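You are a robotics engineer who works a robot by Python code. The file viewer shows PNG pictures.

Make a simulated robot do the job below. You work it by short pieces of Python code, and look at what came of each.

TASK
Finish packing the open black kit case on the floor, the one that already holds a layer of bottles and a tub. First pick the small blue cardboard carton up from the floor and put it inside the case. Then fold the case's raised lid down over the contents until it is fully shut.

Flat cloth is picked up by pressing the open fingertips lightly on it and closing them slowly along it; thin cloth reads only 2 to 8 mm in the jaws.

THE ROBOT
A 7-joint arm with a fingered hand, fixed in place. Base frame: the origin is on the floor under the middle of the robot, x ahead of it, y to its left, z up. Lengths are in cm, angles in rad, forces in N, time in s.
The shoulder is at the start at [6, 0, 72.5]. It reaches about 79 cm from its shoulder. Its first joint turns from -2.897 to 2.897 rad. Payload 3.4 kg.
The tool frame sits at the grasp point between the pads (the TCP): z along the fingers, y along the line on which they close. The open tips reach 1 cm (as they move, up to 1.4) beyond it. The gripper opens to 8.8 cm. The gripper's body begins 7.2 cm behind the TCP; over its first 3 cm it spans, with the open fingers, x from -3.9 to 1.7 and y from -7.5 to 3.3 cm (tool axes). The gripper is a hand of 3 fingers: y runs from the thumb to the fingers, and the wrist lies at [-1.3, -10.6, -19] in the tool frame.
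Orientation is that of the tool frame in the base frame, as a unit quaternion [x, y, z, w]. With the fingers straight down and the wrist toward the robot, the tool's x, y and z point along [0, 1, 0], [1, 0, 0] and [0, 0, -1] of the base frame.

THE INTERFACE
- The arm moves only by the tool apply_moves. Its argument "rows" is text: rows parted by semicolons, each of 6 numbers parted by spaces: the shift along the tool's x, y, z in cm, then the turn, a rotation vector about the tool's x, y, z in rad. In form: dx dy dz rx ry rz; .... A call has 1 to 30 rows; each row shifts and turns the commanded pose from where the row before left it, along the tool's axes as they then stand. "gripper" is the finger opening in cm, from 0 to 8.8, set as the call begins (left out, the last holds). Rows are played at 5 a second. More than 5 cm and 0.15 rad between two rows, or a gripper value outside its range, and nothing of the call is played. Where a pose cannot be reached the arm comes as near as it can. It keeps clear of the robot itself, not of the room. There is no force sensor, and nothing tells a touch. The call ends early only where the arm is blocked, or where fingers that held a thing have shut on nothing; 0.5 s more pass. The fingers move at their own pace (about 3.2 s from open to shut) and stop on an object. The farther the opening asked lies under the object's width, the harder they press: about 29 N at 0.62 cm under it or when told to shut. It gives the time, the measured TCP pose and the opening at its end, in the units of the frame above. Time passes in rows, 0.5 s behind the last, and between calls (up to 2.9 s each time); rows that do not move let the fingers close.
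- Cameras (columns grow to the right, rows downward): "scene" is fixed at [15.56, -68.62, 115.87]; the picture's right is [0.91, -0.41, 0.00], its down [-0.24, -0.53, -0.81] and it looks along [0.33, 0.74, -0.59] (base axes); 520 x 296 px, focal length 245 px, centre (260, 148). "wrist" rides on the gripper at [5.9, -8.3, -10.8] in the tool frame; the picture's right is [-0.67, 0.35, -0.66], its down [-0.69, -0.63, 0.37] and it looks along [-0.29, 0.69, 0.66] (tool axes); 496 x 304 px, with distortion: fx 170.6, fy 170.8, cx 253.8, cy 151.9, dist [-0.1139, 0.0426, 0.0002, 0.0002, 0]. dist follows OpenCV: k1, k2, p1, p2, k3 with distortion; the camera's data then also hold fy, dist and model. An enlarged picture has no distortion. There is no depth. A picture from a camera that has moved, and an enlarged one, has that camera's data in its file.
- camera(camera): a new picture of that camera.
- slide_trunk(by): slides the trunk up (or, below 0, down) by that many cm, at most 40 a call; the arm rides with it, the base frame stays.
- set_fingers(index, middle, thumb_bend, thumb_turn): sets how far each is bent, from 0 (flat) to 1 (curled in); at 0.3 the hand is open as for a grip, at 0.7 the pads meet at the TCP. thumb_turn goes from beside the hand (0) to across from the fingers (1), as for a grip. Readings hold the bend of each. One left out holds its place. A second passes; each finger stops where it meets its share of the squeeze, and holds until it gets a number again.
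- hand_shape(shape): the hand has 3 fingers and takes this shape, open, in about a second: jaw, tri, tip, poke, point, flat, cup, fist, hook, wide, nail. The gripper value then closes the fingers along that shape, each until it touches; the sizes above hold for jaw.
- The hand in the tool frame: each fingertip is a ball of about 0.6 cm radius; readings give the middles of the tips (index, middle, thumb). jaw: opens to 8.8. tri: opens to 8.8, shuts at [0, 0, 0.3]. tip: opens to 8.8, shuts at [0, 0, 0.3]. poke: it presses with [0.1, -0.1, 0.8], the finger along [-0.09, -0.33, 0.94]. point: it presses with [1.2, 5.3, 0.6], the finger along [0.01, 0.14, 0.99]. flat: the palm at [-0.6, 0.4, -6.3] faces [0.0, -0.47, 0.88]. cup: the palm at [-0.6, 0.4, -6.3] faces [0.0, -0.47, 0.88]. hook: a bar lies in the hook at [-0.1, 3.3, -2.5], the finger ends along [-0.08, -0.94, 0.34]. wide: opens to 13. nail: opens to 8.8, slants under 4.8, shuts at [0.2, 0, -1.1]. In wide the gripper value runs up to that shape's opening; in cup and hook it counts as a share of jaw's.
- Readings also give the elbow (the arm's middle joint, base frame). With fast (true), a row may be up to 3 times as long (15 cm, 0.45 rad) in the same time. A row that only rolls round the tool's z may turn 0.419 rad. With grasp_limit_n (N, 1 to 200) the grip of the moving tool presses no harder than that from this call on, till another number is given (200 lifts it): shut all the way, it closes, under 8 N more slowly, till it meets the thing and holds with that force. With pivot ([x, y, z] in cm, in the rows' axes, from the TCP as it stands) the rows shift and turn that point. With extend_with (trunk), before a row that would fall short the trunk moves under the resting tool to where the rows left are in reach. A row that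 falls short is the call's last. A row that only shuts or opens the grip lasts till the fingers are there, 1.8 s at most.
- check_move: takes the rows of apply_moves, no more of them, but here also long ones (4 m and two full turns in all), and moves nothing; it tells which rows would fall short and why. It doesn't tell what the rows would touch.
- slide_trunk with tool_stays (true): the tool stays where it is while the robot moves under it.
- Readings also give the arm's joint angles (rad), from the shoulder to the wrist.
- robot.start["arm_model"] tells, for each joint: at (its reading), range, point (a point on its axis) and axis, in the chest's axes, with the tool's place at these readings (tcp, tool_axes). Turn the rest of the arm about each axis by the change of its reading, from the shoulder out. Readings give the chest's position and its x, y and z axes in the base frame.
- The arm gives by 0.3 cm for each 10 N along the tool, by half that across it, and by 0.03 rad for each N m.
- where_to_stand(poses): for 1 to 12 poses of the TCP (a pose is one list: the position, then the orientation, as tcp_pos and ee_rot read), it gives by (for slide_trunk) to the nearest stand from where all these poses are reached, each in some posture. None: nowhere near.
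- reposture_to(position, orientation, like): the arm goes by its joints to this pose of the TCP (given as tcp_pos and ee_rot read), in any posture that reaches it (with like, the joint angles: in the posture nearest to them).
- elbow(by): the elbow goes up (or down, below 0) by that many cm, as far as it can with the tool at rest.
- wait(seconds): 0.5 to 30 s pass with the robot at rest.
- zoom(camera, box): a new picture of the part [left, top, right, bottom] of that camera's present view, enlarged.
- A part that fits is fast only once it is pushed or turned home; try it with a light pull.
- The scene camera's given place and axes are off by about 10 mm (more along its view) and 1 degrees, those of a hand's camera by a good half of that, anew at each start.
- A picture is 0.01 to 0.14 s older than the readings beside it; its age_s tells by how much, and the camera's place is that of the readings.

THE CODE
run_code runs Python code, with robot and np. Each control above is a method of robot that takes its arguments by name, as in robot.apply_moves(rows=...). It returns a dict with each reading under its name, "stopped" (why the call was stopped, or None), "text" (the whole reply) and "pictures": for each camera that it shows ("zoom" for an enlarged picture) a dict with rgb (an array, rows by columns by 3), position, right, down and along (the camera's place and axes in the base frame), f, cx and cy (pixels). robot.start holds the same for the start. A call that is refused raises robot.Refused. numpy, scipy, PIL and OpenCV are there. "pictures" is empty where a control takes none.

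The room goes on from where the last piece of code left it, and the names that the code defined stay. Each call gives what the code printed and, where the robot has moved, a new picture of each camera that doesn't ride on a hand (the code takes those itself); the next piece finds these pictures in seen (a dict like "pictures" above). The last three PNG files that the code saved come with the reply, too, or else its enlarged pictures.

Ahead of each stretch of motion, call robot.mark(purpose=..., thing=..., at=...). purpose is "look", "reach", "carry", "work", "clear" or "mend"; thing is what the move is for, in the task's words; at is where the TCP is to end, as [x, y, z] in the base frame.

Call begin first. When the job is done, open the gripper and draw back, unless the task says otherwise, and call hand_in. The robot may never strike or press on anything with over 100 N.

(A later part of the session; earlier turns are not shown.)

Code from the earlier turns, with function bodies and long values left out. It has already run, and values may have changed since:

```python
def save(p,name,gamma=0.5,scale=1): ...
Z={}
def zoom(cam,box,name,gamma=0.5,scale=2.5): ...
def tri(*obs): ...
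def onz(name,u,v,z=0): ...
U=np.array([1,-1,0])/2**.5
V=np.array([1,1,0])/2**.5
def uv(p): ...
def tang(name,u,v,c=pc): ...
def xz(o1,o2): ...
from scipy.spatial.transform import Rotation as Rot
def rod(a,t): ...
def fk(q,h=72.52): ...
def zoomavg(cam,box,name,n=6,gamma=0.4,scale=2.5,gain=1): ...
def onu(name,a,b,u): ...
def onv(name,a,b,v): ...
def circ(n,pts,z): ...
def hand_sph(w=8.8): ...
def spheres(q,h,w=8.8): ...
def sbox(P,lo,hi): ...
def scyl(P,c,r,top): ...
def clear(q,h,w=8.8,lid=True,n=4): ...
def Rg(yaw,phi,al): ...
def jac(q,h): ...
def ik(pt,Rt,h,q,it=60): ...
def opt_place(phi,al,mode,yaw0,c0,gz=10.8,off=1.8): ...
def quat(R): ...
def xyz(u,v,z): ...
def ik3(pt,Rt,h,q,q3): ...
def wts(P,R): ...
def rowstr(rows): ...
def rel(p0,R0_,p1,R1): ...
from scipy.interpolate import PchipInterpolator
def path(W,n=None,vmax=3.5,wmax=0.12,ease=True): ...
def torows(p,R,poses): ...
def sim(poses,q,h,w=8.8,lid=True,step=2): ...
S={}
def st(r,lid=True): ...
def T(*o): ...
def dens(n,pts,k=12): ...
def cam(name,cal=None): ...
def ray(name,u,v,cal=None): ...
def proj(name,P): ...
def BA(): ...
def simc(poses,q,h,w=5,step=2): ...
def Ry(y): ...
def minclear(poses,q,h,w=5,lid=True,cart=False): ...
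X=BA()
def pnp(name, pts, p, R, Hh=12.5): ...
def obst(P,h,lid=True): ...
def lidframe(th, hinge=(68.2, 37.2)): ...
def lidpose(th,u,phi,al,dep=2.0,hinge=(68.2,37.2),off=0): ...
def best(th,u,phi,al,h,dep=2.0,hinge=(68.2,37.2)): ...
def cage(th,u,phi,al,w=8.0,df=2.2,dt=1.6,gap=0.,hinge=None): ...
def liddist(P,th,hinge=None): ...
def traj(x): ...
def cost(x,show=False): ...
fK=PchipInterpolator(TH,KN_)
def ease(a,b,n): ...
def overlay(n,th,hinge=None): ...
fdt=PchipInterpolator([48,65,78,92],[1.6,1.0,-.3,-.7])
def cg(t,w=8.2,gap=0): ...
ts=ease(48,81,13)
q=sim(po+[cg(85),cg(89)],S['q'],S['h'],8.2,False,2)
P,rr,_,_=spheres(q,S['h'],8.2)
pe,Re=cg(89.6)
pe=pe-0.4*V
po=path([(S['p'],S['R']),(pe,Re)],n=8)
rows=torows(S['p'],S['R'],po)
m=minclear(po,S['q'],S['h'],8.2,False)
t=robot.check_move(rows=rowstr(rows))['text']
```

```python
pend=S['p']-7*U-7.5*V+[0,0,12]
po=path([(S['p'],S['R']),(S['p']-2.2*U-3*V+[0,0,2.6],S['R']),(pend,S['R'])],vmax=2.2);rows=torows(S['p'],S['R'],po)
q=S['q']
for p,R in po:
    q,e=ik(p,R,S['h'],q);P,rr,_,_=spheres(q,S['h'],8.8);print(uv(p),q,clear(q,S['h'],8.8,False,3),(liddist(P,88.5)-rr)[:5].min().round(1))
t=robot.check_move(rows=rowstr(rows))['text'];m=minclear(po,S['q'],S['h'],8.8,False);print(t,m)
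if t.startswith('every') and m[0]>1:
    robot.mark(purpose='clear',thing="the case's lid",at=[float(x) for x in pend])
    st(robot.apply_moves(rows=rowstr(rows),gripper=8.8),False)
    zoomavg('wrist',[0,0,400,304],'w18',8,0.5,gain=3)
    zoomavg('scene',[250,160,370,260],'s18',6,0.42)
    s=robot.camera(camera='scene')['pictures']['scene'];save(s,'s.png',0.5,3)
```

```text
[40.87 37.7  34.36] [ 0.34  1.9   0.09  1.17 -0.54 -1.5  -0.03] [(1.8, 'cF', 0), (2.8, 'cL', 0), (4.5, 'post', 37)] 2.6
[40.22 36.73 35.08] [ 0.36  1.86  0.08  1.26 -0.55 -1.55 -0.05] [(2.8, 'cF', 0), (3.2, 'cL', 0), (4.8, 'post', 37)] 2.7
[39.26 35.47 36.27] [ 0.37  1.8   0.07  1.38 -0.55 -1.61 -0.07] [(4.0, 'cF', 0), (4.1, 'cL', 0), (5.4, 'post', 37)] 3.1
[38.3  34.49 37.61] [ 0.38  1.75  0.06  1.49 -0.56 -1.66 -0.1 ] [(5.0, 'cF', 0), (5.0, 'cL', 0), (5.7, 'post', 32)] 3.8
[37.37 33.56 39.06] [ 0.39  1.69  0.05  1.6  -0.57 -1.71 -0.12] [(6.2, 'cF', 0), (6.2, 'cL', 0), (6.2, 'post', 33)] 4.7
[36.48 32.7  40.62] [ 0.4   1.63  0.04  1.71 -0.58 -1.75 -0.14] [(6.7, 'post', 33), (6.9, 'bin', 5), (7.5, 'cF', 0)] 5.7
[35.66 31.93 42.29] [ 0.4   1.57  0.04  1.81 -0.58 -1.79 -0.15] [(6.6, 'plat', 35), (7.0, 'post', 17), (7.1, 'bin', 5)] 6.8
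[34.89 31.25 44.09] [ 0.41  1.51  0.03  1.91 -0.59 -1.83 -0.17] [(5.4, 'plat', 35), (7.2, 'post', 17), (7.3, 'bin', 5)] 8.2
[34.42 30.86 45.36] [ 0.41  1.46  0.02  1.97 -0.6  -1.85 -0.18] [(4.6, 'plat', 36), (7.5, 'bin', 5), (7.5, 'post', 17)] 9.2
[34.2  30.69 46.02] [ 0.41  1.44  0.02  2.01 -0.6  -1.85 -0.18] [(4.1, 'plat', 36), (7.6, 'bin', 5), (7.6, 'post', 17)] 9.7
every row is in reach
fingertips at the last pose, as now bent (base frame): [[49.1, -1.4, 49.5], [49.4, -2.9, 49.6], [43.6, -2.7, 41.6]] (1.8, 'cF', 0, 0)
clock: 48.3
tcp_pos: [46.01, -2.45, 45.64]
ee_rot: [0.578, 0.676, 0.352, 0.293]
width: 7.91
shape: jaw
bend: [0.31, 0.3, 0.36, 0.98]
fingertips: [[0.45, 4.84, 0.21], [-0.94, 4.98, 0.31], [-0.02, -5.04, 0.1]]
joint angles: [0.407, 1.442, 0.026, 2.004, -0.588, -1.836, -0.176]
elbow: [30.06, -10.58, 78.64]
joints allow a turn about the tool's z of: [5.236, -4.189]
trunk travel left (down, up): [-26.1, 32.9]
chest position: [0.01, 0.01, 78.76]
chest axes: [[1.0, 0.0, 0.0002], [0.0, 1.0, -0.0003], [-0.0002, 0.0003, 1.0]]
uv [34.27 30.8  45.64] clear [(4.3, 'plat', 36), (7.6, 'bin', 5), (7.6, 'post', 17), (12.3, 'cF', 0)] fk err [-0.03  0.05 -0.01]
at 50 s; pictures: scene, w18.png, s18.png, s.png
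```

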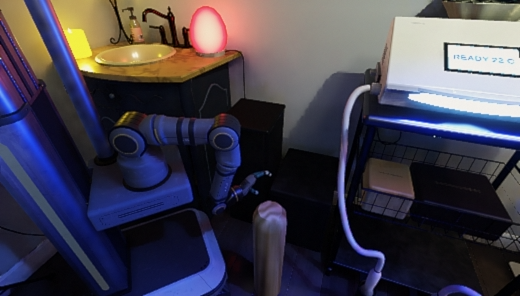

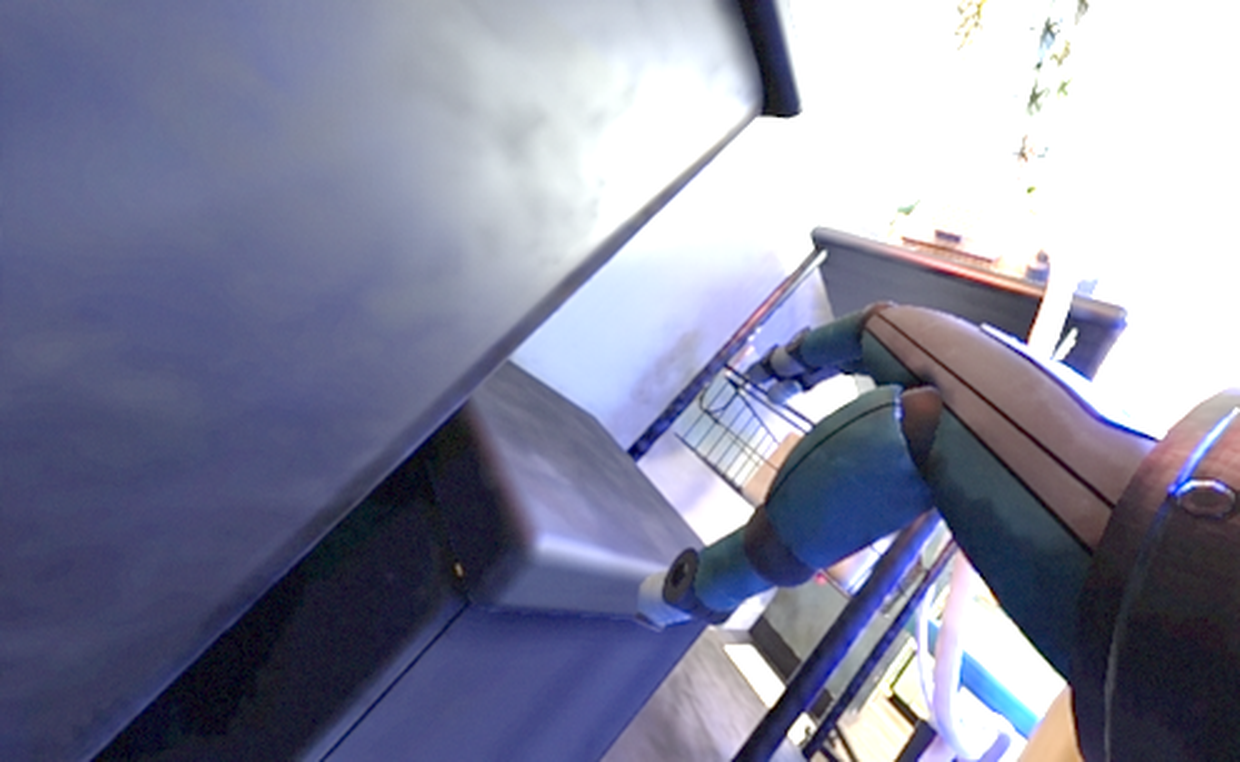

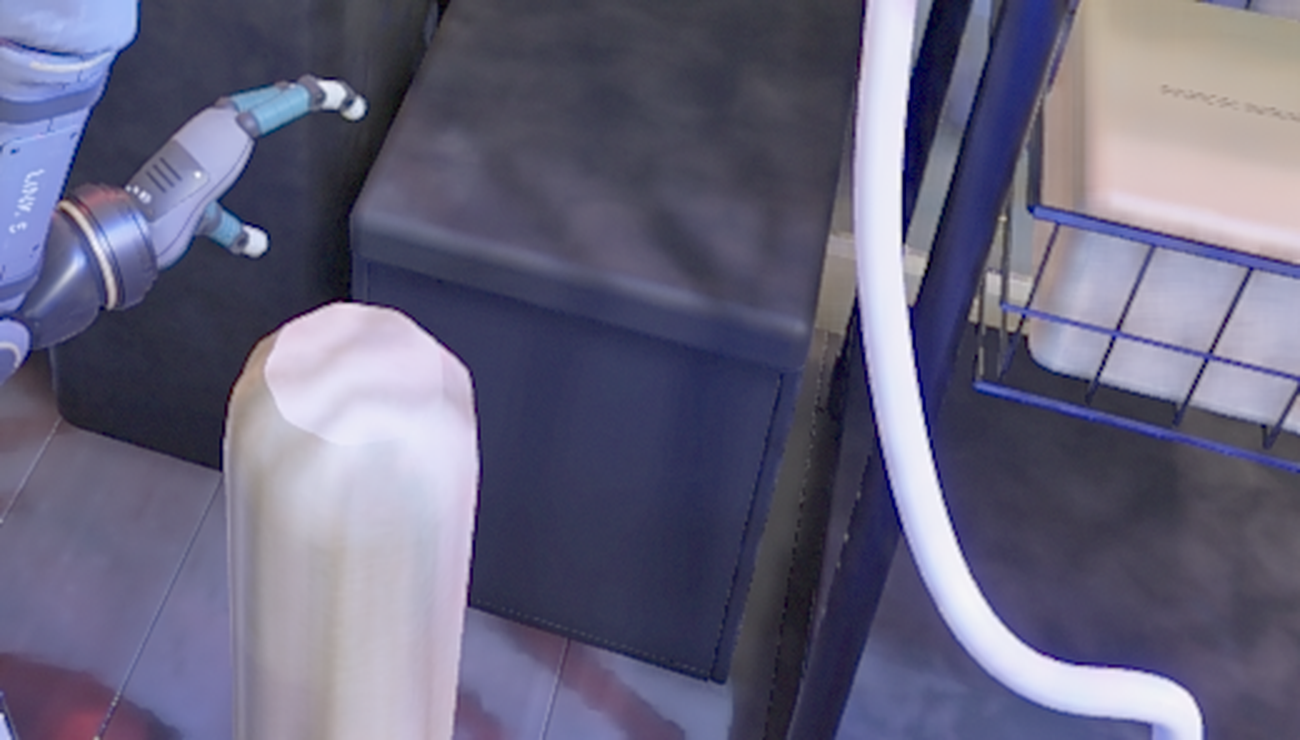

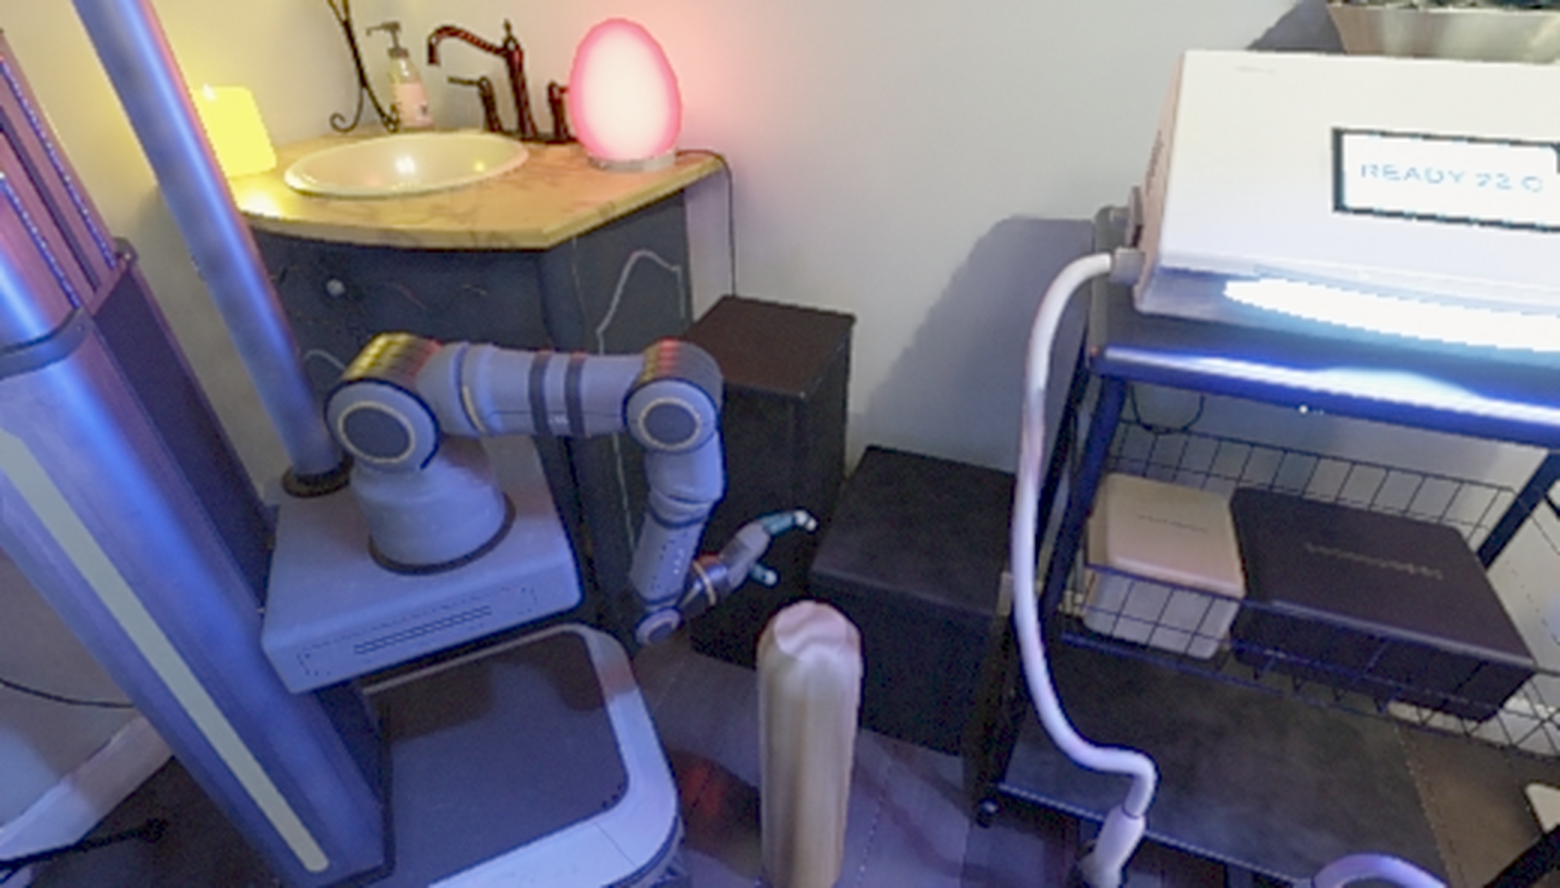

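```python
zoomavg('wrist',[115,165,195,255],'w19',12,0.5,gain=5)
zoomavg('scene',[240,130,360,230],'s19',8,0.5,gain=2)
import cv2
for nm,(x0,y0,x1,y1) in {'front':(240,195,345,240),'back':(240,48,360,90)}.items():
    a=Z['s17']['rgb'][y0:y1,x0:x1].mean(2).astype(np.float32);b=Z['s19']['rgb'][y0:y1,x0:x1].mean(2).astype(np.float32)
    print(nm,cv2.findTransformECC(a,b,np.eye(2,3,dtype=np.float32),cv2.MOTION_TRANSLATION)[1][:,2])
print(proj('w18',X['blue'])[0],proj('s19',xyz(50,37,37))[1]/2.5,'px/cm')
print('lid top left edge',onu('w17',500,123,35.9),onu('w17',745,243,35.9),'seam',onu('w17',425,187,35.8),onu('w17',625,385,35.8))
overlay('s19',89)
```

```text
front [ 0.02 -0.01]
back [-0.03 -0.03]
[481.87 555.71] 6.806738816845481 px/cm
lid top left edge [35.9  55.14 37.44] [35.9  38.75 37.5 ] seam [35.8  54.91 33.26] [35.8  38.34 33.26]
at 54 s; pictures: w19.png, s19.png, s19_o.png
```

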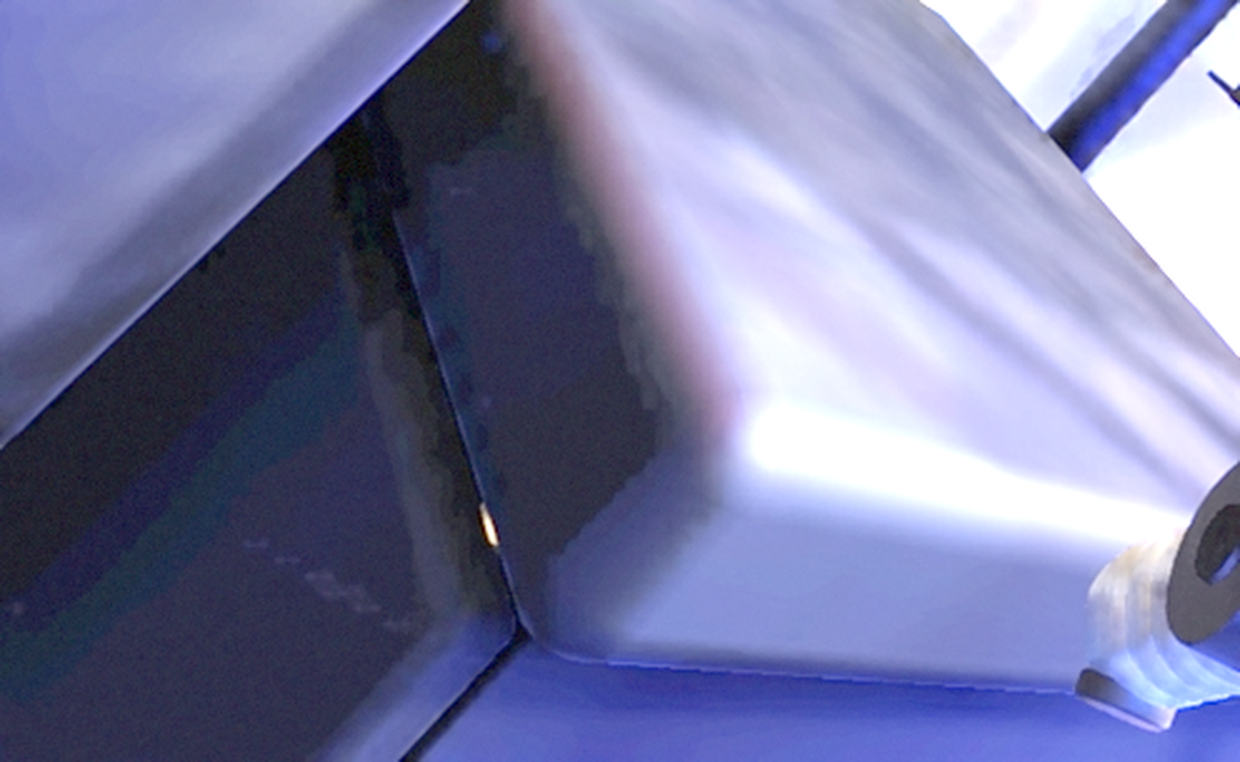

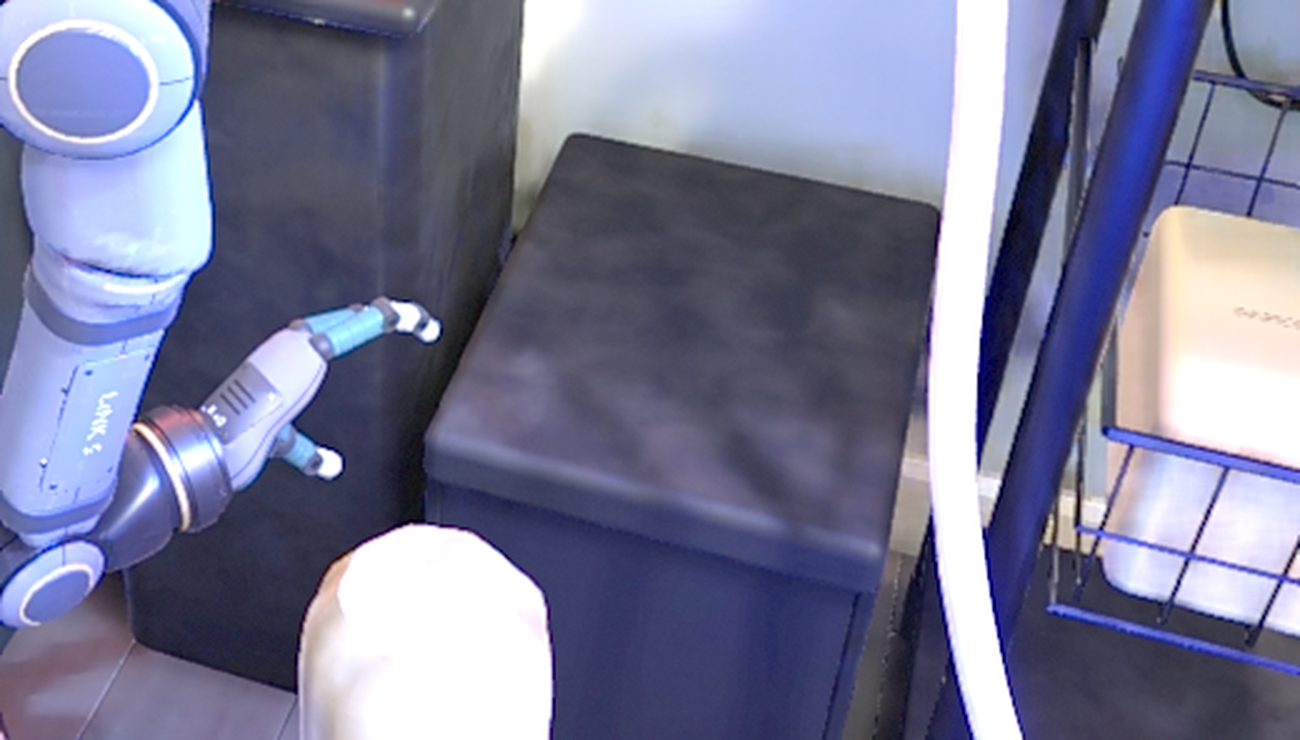

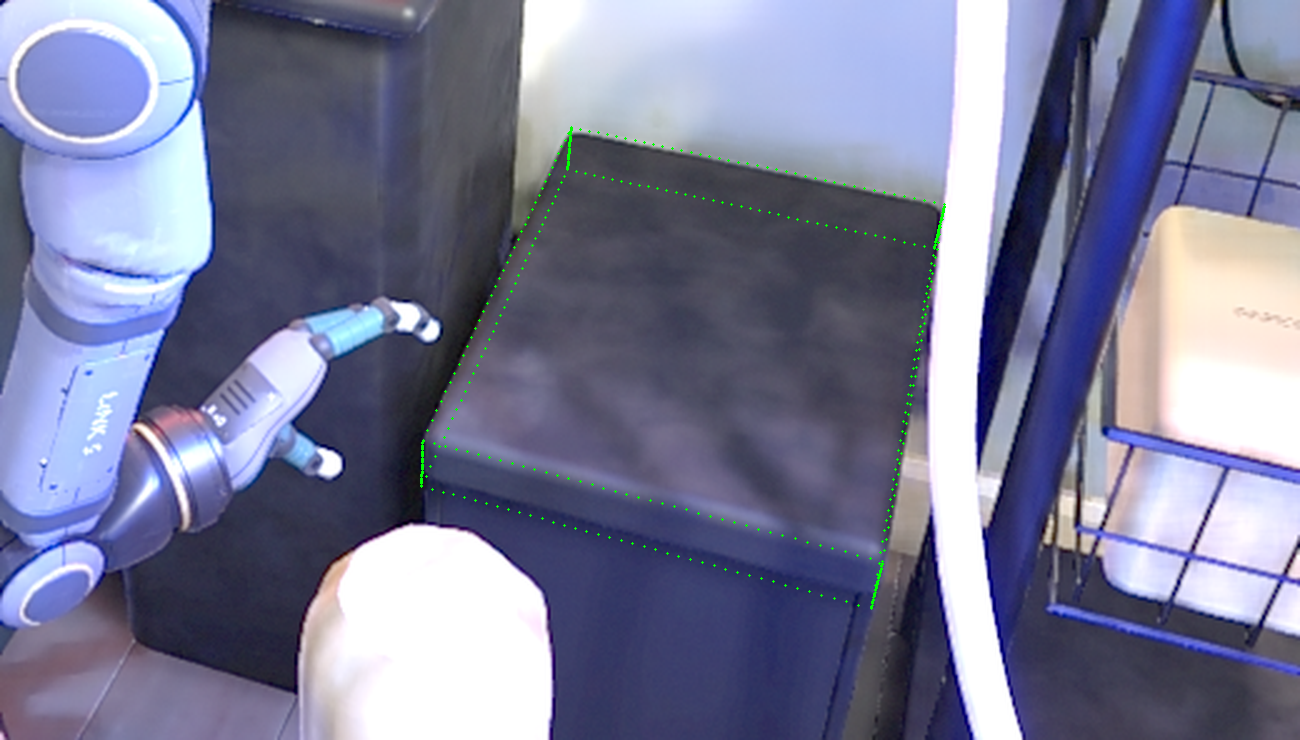

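Request:
hand_in()

```text
Handed in.
```

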